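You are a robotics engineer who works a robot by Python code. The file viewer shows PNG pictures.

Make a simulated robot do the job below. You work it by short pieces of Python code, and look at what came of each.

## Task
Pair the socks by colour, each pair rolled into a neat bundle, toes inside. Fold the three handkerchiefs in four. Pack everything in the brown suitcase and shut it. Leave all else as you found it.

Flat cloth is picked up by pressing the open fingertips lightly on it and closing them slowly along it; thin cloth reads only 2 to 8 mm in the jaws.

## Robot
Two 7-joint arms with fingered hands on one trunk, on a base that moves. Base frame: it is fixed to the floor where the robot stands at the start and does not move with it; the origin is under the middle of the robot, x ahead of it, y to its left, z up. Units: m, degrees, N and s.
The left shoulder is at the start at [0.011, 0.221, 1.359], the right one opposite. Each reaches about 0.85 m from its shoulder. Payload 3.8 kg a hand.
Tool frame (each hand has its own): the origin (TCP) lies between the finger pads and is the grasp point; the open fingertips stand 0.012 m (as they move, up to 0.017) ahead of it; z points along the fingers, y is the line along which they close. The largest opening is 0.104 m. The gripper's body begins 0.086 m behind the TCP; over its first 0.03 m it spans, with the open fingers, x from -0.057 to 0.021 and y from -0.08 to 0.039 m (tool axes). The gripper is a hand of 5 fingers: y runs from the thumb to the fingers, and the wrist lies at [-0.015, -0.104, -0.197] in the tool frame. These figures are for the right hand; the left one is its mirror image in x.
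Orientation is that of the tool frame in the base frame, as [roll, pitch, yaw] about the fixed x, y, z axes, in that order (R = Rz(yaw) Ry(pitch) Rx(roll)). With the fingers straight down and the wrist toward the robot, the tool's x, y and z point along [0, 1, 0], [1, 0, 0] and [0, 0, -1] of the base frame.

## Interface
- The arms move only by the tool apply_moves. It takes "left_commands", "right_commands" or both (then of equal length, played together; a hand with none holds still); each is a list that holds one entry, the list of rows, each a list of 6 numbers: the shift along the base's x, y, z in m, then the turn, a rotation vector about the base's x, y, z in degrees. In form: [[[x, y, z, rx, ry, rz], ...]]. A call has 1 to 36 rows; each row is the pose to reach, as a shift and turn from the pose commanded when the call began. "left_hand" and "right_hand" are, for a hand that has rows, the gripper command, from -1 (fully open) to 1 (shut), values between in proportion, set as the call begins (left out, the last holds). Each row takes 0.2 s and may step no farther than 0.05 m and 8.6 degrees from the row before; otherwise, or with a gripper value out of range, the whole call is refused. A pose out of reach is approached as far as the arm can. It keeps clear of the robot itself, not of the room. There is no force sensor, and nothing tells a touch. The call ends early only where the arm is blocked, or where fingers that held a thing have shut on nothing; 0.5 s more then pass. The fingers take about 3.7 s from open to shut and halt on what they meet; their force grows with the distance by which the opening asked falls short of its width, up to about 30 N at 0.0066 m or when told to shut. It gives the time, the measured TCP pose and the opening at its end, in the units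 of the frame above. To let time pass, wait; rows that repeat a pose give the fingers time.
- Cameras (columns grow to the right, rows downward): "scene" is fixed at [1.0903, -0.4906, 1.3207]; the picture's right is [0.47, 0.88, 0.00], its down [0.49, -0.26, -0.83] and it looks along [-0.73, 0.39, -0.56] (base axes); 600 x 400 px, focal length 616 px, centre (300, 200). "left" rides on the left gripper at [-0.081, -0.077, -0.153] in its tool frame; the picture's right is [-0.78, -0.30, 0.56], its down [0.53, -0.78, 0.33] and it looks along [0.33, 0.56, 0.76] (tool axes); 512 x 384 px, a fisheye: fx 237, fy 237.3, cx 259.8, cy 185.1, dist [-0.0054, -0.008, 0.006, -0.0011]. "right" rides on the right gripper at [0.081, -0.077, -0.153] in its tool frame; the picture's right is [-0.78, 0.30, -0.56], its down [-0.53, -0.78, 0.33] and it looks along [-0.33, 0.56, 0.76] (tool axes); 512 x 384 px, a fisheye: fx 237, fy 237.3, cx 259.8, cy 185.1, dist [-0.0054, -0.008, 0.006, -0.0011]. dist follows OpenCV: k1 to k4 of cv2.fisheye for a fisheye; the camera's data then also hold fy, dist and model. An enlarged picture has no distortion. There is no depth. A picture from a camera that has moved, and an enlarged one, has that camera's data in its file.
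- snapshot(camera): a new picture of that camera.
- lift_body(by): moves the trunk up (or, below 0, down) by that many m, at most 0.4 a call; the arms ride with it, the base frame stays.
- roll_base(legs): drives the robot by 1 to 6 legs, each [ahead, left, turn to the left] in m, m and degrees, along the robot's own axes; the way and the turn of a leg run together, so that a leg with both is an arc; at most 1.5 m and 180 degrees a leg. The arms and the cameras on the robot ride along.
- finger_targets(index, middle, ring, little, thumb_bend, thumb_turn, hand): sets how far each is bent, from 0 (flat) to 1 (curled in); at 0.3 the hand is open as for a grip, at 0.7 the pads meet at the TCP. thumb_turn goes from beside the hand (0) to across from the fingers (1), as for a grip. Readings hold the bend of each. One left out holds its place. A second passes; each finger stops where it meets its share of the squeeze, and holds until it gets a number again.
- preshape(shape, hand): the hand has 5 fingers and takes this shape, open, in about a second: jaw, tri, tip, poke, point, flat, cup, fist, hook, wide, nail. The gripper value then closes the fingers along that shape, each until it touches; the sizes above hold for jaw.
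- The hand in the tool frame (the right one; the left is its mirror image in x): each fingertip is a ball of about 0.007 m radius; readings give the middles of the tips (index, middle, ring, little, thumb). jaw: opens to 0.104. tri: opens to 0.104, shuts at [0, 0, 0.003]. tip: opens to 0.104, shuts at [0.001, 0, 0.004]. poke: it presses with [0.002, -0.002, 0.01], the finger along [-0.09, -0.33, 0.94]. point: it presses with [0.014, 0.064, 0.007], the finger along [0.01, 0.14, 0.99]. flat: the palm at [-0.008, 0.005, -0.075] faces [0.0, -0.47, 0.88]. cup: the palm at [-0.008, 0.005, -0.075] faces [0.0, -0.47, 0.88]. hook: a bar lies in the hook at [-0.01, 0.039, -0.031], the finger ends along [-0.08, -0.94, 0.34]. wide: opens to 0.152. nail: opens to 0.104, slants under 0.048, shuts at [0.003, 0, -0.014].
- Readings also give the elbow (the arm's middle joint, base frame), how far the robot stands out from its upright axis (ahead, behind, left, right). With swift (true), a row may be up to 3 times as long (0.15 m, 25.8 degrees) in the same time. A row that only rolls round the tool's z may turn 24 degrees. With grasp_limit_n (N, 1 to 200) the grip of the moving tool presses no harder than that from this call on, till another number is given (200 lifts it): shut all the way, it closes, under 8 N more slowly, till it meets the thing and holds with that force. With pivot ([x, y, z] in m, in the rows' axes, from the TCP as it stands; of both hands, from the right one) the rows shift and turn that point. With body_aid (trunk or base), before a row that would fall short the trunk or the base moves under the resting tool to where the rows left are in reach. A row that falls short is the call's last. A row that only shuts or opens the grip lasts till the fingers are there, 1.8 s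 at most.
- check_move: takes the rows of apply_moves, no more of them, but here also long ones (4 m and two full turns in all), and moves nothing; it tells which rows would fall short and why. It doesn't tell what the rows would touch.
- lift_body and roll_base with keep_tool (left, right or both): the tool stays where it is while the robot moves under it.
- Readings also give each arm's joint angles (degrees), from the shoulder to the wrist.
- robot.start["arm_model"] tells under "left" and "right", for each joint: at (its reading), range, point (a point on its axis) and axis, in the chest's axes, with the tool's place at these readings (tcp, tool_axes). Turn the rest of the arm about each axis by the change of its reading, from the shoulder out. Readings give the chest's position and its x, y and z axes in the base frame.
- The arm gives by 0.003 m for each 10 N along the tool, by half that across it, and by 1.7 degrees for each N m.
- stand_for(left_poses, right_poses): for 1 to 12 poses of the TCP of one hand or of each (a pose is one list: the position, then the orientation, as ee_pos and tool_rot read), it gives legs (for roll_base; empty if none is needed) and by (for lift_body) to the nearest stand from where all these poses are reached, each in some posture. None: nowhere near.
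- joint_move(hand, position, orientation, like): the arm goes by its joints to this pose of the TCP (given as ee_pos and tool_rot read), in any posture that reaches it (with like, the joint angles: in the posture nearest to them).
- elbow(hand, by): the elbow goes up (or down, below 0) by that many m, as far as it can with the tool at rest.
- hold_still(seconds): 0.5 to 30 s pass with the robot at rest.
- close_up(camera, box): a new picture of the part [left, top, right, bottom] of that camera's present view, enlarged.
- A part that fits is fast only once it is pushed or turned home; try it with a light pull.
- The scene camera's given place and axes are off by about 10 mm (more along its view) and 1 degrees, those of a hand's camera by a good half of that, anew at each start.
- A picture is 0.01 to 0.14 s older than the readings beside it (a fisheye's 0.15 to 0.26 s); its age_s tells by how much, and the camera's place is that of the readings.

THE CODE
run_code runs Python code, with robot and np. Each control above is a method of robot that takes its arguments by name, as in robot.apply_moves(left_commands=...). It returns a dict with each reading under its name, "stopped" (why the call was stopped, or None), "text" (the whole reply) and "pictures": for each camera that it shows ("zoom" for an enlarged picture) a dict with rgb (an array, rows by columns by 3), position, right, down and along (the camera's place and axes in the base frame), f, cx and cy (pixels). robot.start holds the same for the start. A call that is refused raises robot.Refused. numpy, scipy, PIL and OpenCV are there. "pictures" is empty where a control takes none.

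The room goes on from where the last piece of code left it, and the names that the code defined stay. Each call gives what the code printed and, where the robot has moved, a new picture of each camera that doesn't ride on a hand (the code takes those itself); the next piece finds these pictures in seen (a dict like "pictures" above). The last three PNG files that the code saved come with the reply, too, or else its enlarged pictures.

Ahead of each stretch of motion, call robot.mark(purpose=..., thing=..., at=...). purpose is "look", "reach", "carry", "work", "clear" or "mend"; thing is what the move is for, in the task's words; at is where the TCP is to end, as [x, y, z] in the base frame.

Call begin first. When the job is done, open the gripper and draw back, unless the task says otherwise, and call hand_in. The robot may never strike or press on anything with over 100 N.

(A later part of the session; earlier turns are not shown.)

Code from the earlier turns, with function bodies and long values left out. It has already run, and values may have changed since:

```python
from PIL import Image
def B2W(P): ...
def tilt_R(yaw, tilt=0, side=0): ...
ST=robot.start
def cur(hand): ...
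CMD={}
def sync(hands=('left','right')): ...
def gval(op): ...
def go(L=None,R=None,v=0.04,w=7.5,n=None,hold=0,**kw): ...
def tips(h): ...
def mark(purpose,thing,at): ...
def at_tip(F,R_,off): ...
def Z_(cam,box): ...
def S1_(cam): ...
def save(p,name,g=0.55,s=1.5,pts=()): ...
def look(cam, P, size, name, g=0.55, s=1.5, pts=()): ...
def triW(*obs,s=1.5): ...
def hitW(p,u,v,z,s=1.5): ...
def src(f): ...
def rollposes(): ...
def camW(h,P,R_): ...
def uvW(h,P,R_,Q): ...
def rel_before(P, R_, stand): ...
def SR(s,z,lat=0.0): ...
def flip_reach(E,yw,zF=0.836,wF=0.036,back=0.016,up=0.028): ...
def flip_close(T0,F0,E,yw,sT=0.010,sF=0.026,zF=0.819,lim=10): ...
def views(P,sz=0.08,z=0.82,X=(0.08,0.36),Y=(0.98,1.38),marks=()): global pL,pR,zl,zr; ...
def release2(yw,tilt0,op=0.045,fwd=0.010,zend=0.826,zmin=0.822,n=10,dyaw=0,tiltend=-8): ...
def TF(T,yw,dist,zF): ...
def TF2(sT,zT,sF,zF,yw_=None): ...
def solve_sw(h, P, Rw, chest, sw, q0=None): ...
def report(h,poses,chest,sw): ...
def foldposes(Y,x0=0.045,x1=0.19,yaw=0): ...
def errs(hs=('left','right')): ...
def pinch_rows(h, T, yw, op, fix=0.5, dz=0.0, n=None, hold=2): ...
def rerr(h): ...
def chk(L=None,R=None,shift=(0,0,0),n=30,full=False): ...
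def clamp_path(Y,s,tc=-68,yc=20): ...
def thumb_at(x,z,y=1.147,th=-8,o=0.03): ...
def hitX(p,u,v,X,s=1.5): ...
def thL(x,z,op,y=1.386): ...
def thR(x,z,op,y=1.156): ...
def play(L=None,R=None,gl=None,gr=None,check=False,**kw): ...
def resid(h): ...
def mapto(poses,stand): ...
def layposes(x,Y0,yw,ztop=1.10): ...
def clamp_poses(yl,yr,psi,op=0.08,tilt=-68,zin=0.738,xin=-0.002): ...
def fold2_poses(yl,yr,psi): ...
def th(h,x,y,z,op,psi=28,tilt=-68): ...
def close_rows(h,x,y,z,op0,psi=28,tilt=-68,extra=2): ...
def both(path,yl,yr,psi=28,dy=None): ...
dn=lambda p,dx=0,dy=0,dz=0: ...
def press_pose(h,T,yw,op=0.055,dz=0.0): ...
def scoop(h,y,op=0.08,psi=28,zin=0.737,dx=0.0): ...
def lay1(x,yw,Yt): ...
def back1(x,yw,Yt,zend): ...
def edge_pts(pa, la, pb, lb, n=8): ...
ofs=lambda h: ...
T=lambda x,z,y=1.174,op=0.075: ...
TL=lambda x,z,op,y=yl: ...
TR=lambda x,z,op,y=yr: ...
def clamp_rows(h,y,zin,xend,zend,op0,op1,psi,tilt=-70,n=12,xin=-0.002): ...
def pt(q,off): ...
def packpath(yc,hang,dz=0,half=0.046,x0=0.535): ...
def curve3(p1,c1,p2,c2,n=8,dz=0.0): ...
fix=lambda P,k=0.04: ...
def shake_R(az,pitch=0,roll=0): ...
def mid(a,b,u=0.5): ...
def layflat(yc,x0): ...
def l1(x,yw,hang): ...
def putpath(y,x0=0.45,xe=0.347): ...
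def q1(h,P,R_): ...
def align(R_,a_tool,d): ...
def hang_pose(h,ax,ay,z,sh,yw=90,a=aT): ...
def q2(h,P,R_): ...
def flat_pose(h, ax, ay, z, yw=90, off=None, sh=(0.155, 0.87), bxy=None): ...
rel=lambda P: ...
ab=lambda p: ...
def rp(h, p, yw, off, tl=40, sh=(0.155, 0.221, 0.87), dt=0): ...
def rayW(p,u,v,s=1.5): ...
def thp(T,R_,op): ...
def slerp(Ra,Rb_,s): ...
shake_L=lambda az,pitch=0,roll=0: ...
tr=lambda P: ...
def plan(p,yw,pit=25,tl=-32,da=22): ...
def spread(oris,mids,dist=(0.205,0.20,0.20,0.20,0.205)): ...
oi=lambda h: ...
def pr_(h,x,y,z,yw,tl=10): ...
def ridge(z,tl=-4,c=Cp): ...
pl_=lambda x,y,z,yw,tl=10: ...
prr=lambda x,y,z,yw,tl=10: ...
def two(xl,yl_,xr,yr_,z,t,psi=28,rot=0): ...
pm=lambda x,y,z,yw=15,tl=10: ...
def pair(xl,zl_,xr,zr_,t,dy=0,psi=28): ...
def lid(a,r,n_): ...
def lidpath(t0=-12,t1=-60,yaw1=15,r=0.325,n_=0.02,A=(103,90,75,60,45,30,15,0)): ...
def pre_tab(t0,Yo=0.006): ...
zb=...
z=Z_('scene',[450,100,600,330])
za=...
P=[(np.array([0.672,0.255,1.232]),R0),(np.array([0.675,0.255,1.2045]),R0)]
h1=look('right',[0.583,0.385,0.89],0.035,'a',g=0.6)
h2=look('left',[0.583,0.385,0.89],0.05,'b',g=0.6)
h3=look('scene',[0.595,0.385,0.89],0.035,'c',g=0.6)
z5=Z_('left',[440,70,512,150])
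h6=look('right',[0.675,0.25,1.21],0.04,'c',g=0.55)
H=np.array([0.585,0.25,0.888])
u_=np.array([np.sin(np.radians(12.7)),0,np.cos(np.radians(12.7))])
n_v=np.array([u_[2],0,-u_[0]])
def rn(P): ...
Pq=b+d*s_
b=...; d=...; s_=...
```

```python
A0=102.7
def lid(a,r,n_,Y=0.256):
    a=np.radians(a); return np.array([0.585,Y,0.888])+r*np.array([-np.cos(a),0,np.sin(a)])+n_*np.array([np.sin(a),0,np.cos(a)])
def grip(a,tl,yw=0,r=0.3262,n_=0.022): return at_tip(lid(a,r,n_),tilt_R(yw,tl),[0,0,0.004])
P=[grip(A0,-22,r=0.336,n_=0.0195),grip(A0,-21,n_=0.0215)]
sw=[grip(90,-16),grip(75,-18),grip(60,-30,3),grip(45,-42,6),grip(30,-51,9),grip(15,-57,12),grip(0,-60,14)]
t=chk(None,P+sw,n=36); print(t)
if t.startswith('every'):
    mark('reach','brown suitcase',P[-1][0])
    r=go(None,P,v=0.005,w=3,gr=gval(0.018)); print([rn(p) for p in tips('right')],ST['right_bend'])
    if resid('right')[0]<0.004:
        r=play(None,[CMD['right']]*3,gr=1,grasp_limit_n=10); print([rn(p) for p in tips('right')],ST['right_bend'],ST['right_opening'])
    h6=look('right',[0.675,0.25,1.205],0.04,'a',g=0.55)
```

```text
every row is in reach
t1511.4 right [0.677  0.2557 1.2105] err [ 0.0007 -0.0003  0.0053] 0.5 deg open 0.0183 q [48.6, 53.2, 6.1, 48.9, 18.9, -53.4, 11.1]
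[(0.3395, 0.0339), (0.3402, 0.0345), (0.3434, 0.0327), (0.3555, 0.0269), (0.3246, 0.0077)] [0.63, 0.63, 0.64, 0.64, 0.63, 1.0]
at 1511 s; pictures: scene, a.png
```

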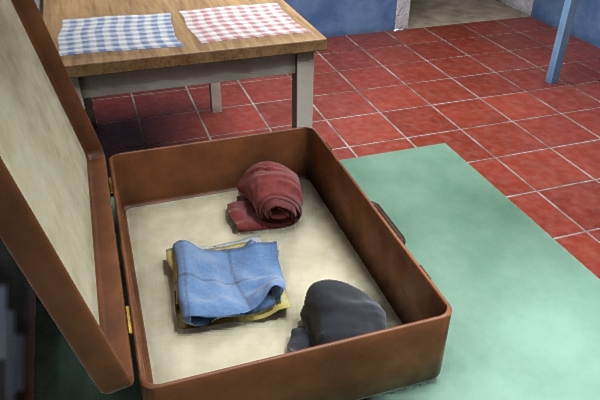

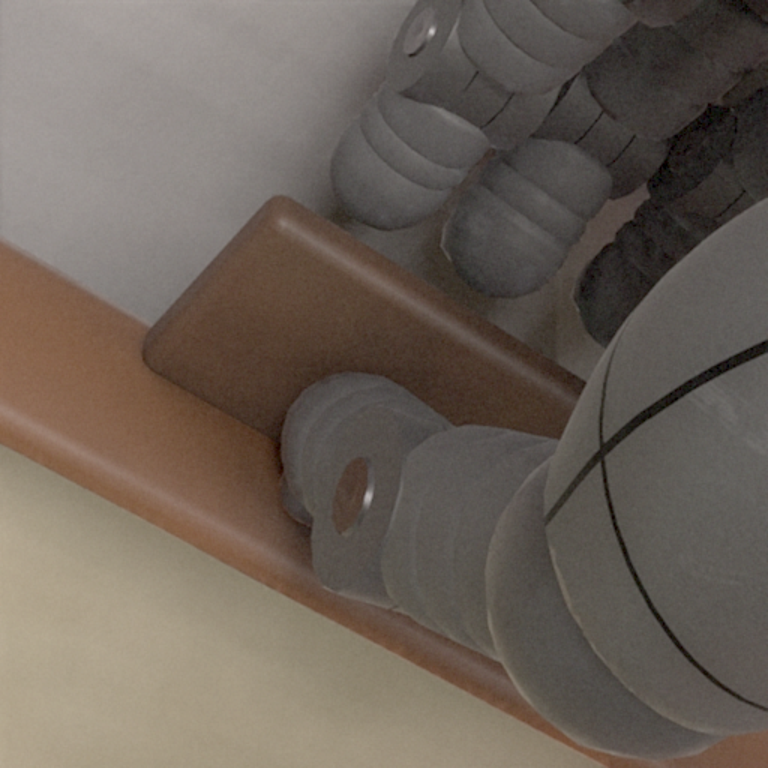

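```python
oF=np.array([0,0.0155,0.0042])
fg=lambda a,tl,r,n_=0.033: at_tip(lid(a,r,n_),tilt_R(0,tl),oF)
P=[fg(101.5,-19,0.338),fg(99.5,-16.5,0.336),fg(96,-13,0.333),fg(90,-12,0.330)]
t=chk(None,P+sw[1:],n=36); print(t)
if t.startswith('every'):
    mark('work','brown suitcase',sw[-1][0])
    r=go(None,P,v=0.010,w=3); print(ST['right_bend'],resid('right'))
    h6=look('right',lid(90,0.325,0.022),0.04,'a',g=0.55)
```

```text
every row is in reach
t1513.9 right [0.6053 0.2555 1.2206] err [ 0.0033 -0.0005  0.0017] 1.4 deg open 0.0177 q [34.7, 55.9, 14.5, 69.3, 23.7, -75.0, 15.8]
[0.63, 0.62, 0.64, 0.64, 0.63, 1.0] (np.float64(0.003742155586571753), np.float64(1.407037546149052))
at 1514 s; pictures: scene, a.png
```

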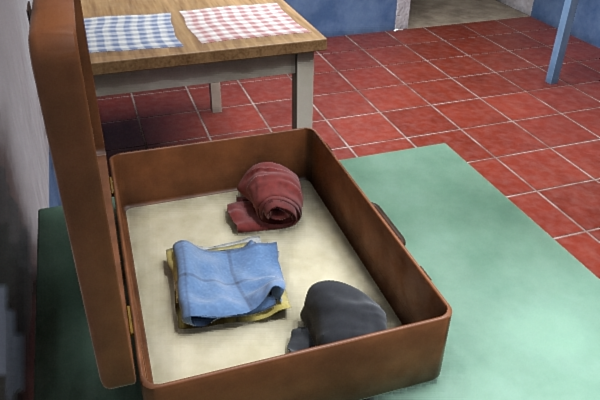

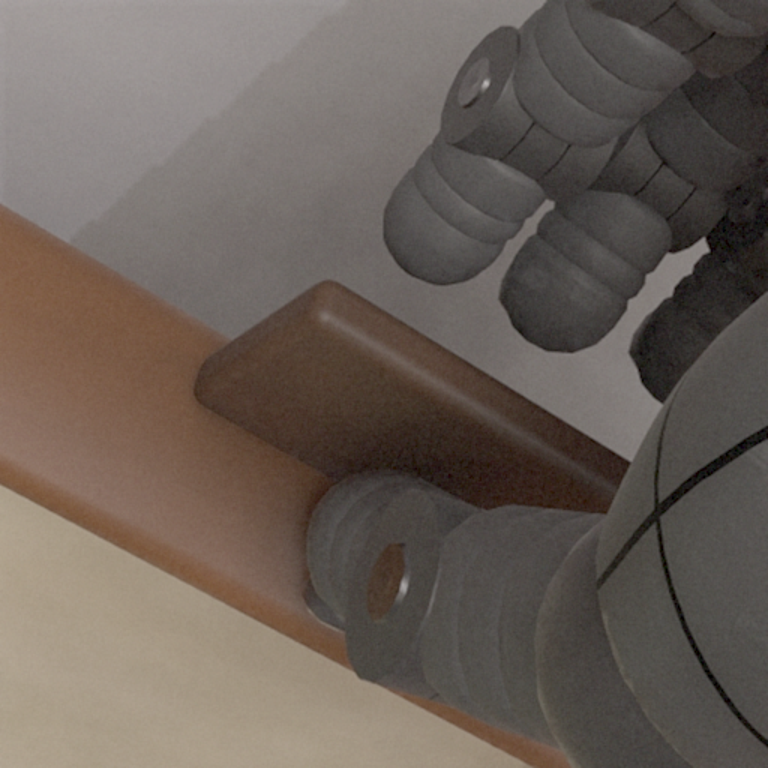

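```python
def atY(p,u,v,Y): b,d=rayW(p,u,v); return b+d*(Y-b[1])/d[1]
for nm,u,v in [('tip inner',325,316),('tip outer',327,284),('root',200,392)]:
    Q=atY(h6,u,v,0.2724); rel_=Q-H; print(nm,Q.round(4),'radius',round(float(np.hypot(rel_[0],rel_[2])),4))
b,d=rayW(h6,325,316)
from scipy.optimize import brentq
s_=brentq(lambda s:np.hypot(*(b+d*s-H)[[0,2]])-0.3396,0.05,0.3); Q=b+d*s_; print('by radius',Q.round(4),'angle',np.degrees(np.arctan2(Q[2]-H[2],H[0]-Q[0]))-np.degrees(np.arctan2(0.0185,0.339)))
print(tips('right').round(4),cur('right')[1].round(3))
```

```text
tip inner [0.6004 0.2724 1.2261] radius 0.3385
tip outer [0.605  0.2724 1.2246] radius 0.3371
root [0.6012 0.2724 1.2017] radius 0.3141
by radius [0.5995 0.273  1.2273] angle 89.32742542996243
[[0.621  0.261  1.2191]
 [0.6219 0.2443 1.2197]
 [0.6212 0.2289 1.2232]
 [0.6205 0.2129 1.2367]
 [0.5862 0.2562 1.2131]] [[ 0.002  0.983  0.184]
 [ 1.    -0.002  0.001]
 [ 0.002  0.184 -0.983]]
at 1514 s; pictures: none, as the robot has not moved
```

```python
T=tips('right')
for k,u,v in [(0,445,222),(1,562,290),(4,375,540)]:
    b,d=rayW(h6,u,v); d=d/np.linalg.norm(d); Q=b+d*((T[k]-b)@d); print(k,Q.round(4),(Q-T[k]).round(4))
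```

```text
0 [0.6229 0.2592 1.2218] [ 0.0019 -0.0018  0.0027]
1 [0.6234 0.2425 1.2223] [ 0.0015 -0.0018  0.0026]
4 [0.588  0.2546 1.215 ] [ 0.0018 -0.0015  0.0019]
at 1514 s; pictures: none, as the robot has not moved
```

```python
sync(['right'])
G=lambda a,tl,yw=0: grip(a,tl,yw,r=0.3255,n_=0.0215)
a1=89.2
sw1=[G(82,-13),G(75,-18,1),G(67,-24,2),G(60,-30,3),G(52,-36,5),G(45,-42,6),G(37,-47,8),G(30,-51,9)]
print(G(a1,-11)[0],CMD['right'][0])
t=chk(None,[G(a1,-11)]+sw1,n=36); print(t)
if t.startswith('every'):
    r=play(None,[G(a1,-11)]*4,gr=1,grasp_limit_n=10); print(ST['right_opening'],ST['right_bend'])
    if ST['right_opening']>0.002:
        r=go(None,sw1,v=0.02,w=3); print(ST['right_opening'],resid('right'))
    h6=look('right',CMD['right'][0],0.05,'a',g=0.55)
```

```text
[0.6012 0.256  1.2177] [0.6053 0.2555 1.2206]
every row is in reach
t1515.2 right [0.6017 0.2562 1.216 ] err [ 0.0005  0.0002 -0.0017] 0.3 deg open 0.0049 q [31.7, 55.6, 16.4, 71.7, 23.9, -74.7, 16.4]
0.0049 [0.67, 0.67, 0.66, 0.71, 0.72, 1.0]
t1519.5 right [0.309  0.2571 1.0664] err [-0.0017  0.0016 -0.0055] 0.6 deg open 0.0041 q [-42.2, -12.1, 37.8, 132.1, -20.1, -3.7, 36.4]
0.0041 (np.float64(0.005974178384601313), np.float64(0.5918286423630669))
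at 1520 s; pictures: scene, a.png
```

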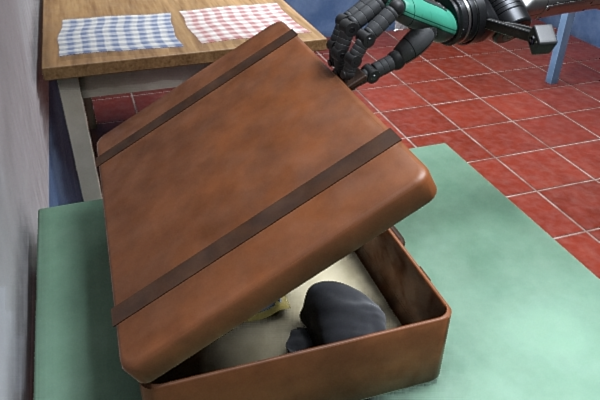

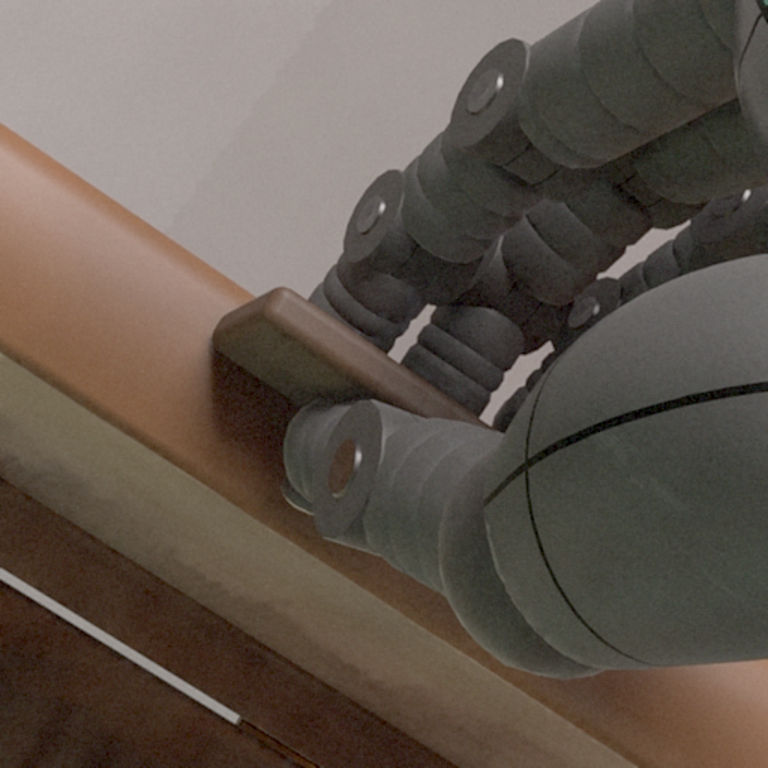

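```python
sw2=[G(22,-54,11),G(15,-57,12),G(8,-59,13),G(2.5,-60,14)]
t=chk(None,sw2+[G(-1,-60,14)],n=30); print(t)
if t.startswith('every'):
    r=go(None,sw2,v=0.016,w=3); print(ST['right_opening'],resid('right'),tips('right').round(4))
    h6=look('right',CMD['right'][0],0.06,'a',g=0.55); zs=look('scene',[0.33,0.44,0.88],0.08,'b',g=0.65)
```

```text
every row is in reach
t1524.4 right [0.2565 0.2561 0.9188] err [-0.0009  0.0009 -0.0069] 0.7 deg open 0.0035 q [-50.4, 20.7, 5.4, 97.2, -120.2, -56.4, 152.9]
0.0035 (np.float64(0.006996234344860238), np.float64(0.7282975249534072)) [[0.2625 0.266  0.9255]
 [0.2669 0.2472 0.9265]
 [0.2672 0.2296 0.9257]
 [0.2588 0.2132 0.9317]
 [0.2542 0.2558 0.9092]]
at 1525 s; pictures: scene, a.png, b.png
```

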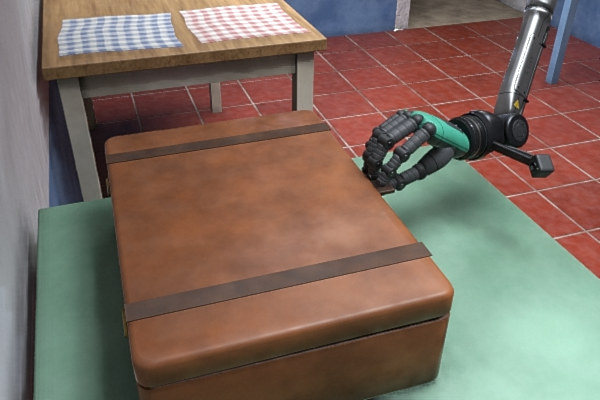

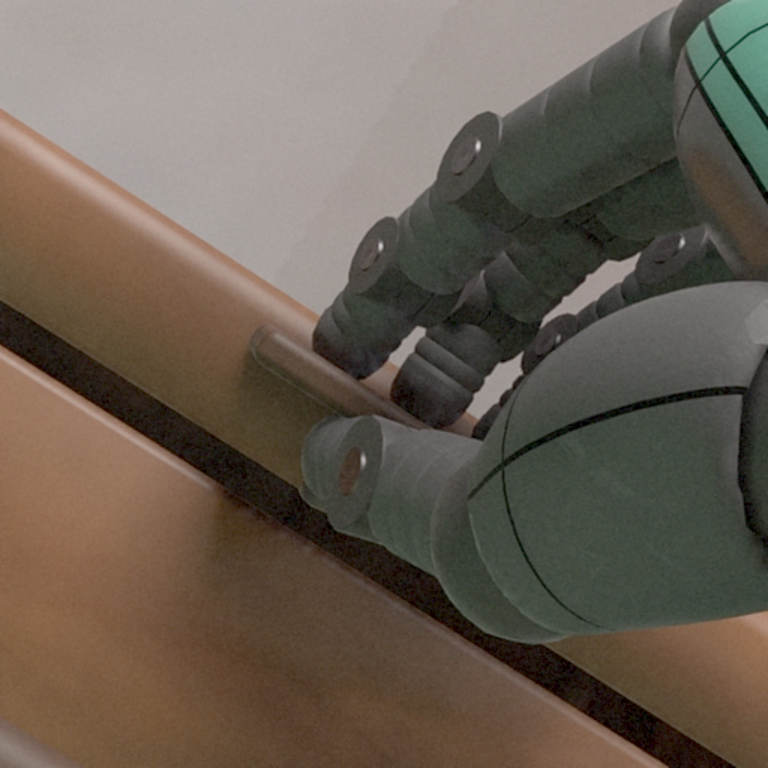

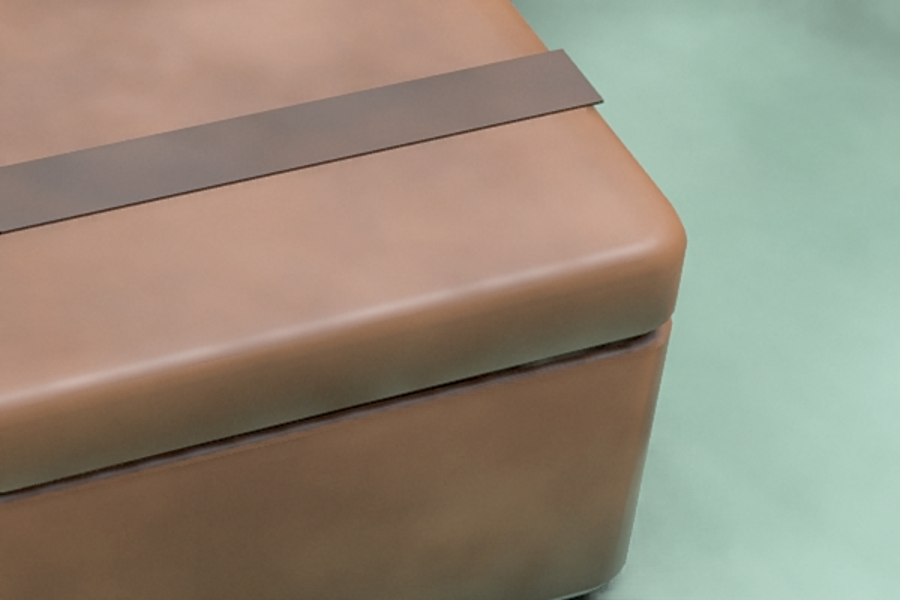

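```python
r=go(None,[dn(CMD['right'],-0.0003,0,-0.010),dn(CMD['right'],-0.0003,0,-0.018)],v=0.004,hold=1); print(ST['right_opening'],resid('right'),tips('right').round(4),ST['right_bend'])
h6=look('right',CMD['right'][0],0.06,'a',g=0.55); zs=look('scene',[0.33,0.44,0.88],0.08,'b',g=0.65)
```

```text
t1526.3 right [0.2542 0.2559 0.9105] err [-0.0029  0.0007  0.0028] 2.0 deg open 0.0055 q [-48.4, 21.0, 3.9, 93.6, -121.3, -58.8, 154.2]
0.0055 (np.float64(0.004126220182788122), np.float64(1.9809059966129248)) [[0.2621 0.265  0.9194]
 [0.2663 0.2462 0.9209]
 [0.266  0.2308 0.9205]
 [0.256  0.213  0.9235]
 [0.2538 0.2558 0.9033]] [0.65, 0.65, 0.67, 0.71, 0.7, 1.0]
at 1526 s; pictures: scene, a.png, b.png
```

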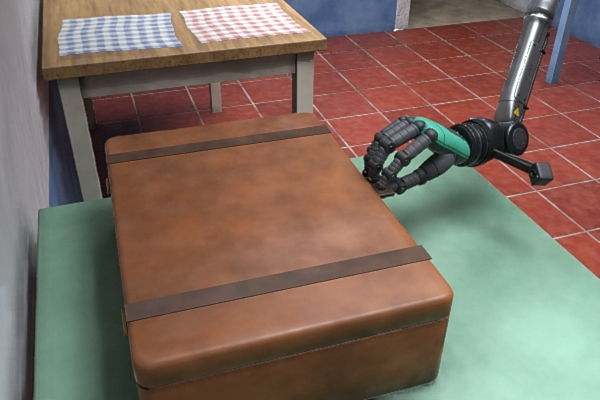

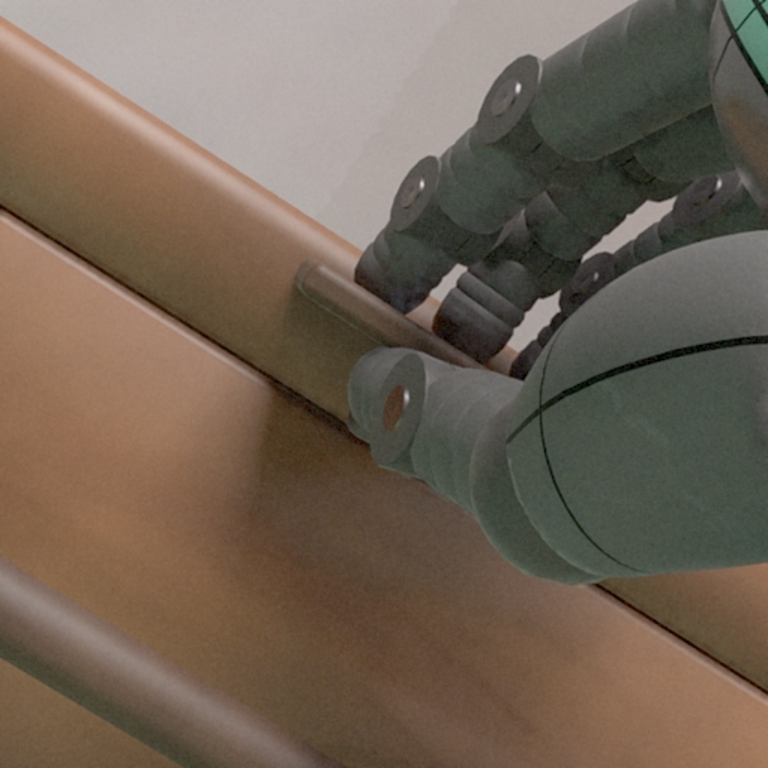

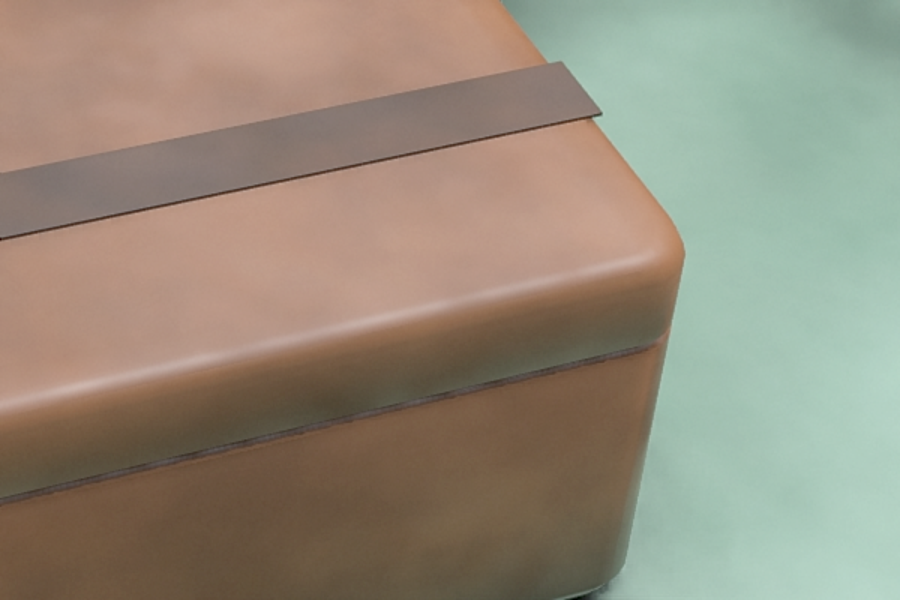

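```python
p0,R0=CMD['right']
R1=[(p0+[0,0,0.004],R0)]
R2=[(p0+[-0.03,-0.006,0.008],R0),(p0+[-0.055,-0.018,0.04],tilt_R(18,-55)),(np.array([0.15,0.20,1.06]),tilt_R(28,-42))]
t=chk(None,R1+R2,n=30); print(t)
if t.startswith('every'):
    mark('clear','brown suitcase',R2[-1][0])
    r=play(None,R1*3,gr=gval(0.028))
    r=go(None,R2[:1],v=0.015)
    r=go([CMD['left']],R2[1:],v=0.025,w=5,n=12,gl=-1,gr=-1)
    print(ST['left_opening'],ST['right_opening'])
    pR=S1_('right'); save(pR,'a',0.6,1.5); zs=look('scene',[0.42,0.28,0.87],0.22,'b',g=0.7); zr=look('right',[0.28,0.25,0.87],0.16,'c',g=0.6)
```

```text
every row is in reach
t1527.4 right [0.2547 0.2562 0.9041] err [-0.0024  0.001  -0.0076] 0.5 deg open 0.0287 q [-48.7, 21.1, 3.9, 93.8, -120.6, -57.5, 154.2]
t1528.8 right [0.2278 0.2504 0.9082] err [ 0.0007  0.0012 -0.0075] 0.5 deg open 0.0293 q [-52.7, 19.4, 3.5, 96.6, -122.3, -59.2, 154.6]
t1533.8 left [-0.197   0.8481  1.1109] err [0.0001 0.0003 0.0002] 0.0 deg open 0.0966 q [28.8, 103.8, -80.4, 141.8, -66.6, -48.2, 137.2]
t1533.8 right [0.1501 0.2021 1.0523] err [ 0.0001  0.0021 -0.0077] 0.6 deg open 0.0963 q [-14.2, 105.8, -95.7, 136.6, -79.2, -105.1, 155.8]
0.0966 0.0963
at 1534 s; pictures: scene, a.png, b.png, c.png
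```

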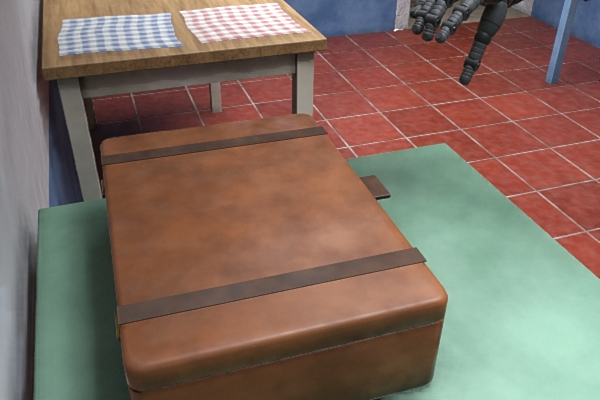

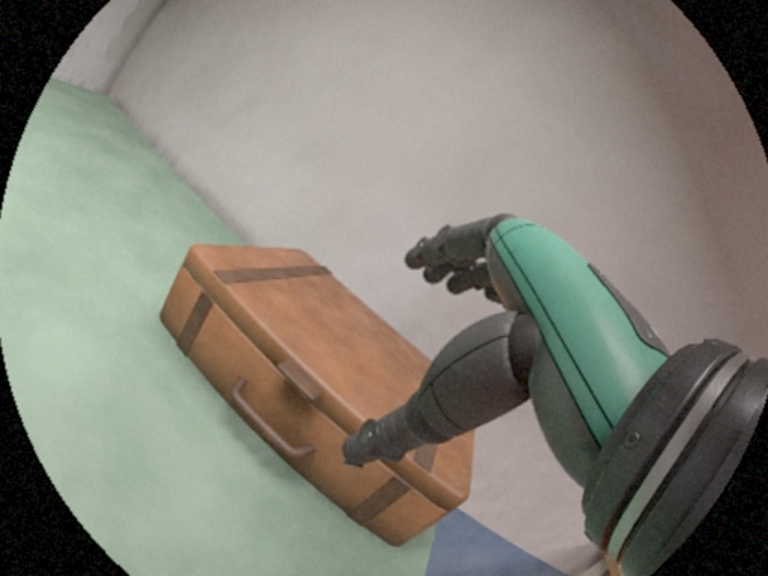

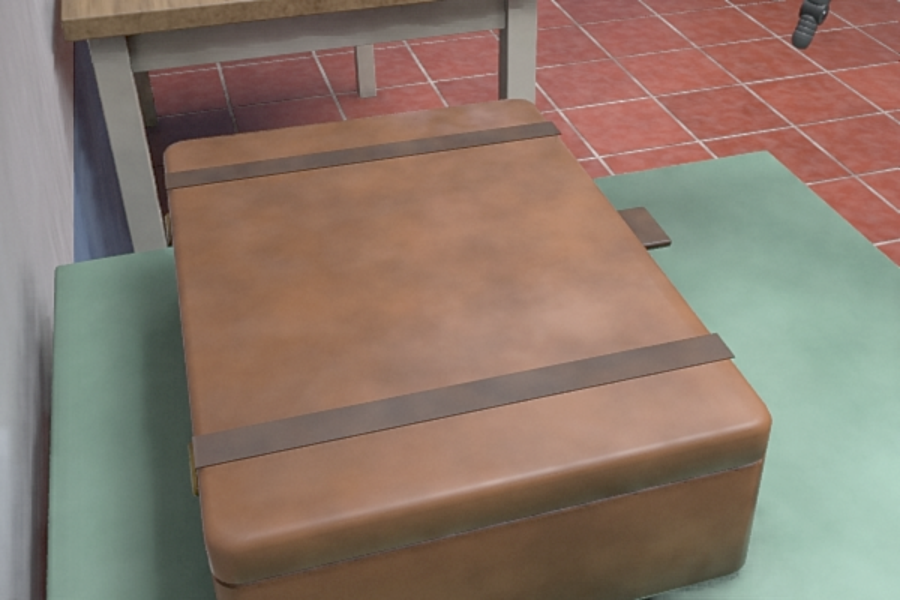

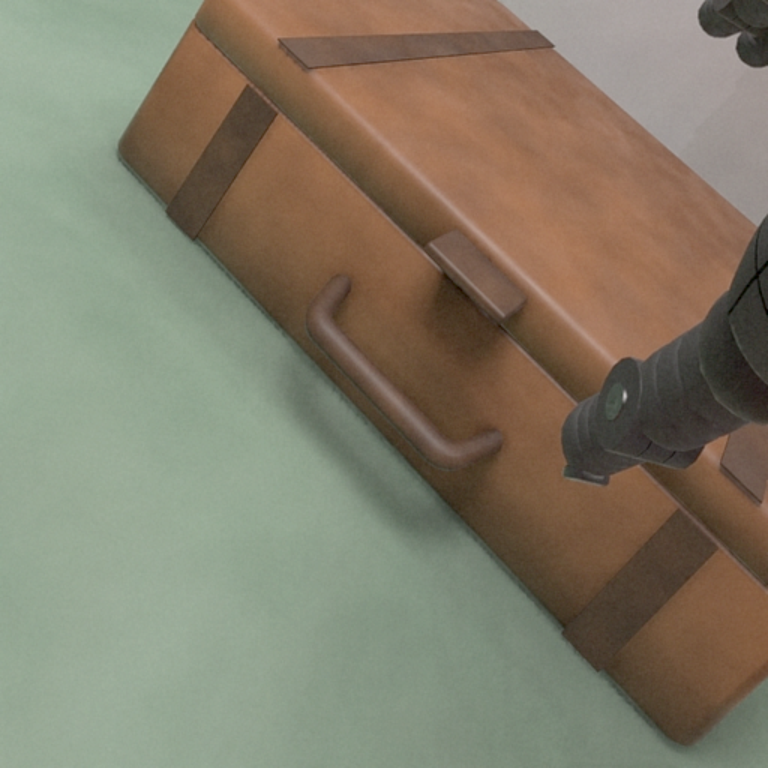

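```python
p0=robot.start['pictures']['scene']; p1=S1_('scene')
im=np.hstack([p0['rgb'],p1['rgb']]); Image.fromarray(im).resize((1500,500)).save('a.png')
print('front-left foot: start',hitW(p0,439,376,0.8,s=1.0),'now',hitW(p1,434,378,0.8,s=1.0))
print('hinge now',hitW(zs,194,467,0.888))
save(S1_('left'),'b',0.6,1.5)
print(ST['left_opening'], ST['right_opening'])
```

```text
front-left foot: start [0.2864 0.4758 0.8   ] now [0.2927 0.4765 0.8   ]
hinge now [0.5977 0.3804 0.888 ]
0.0966 0.0963
at 1537 s; pictures: a.png, b.png
```

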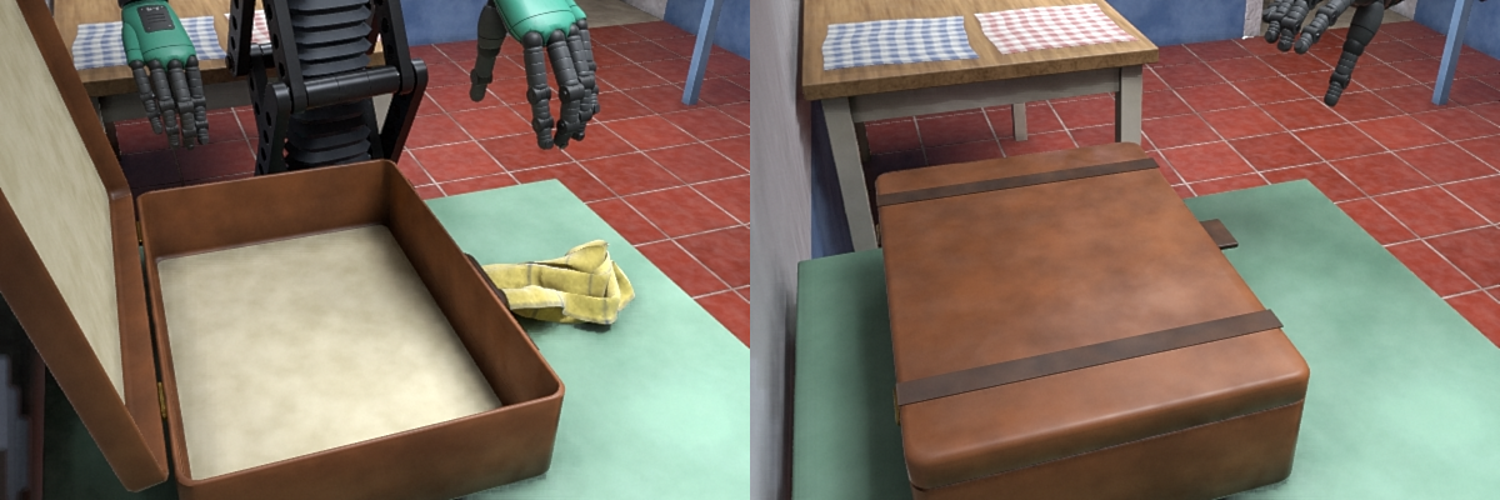

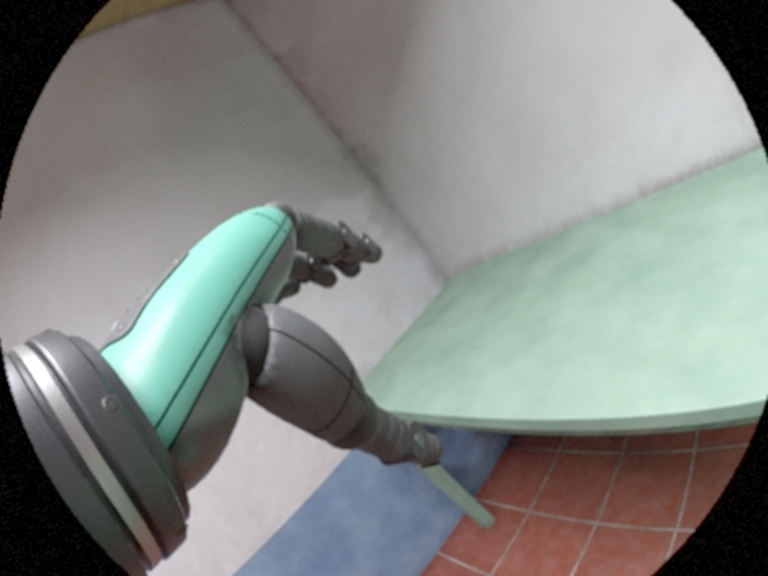

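Request:
hand_in()

```text
Handed in.
```

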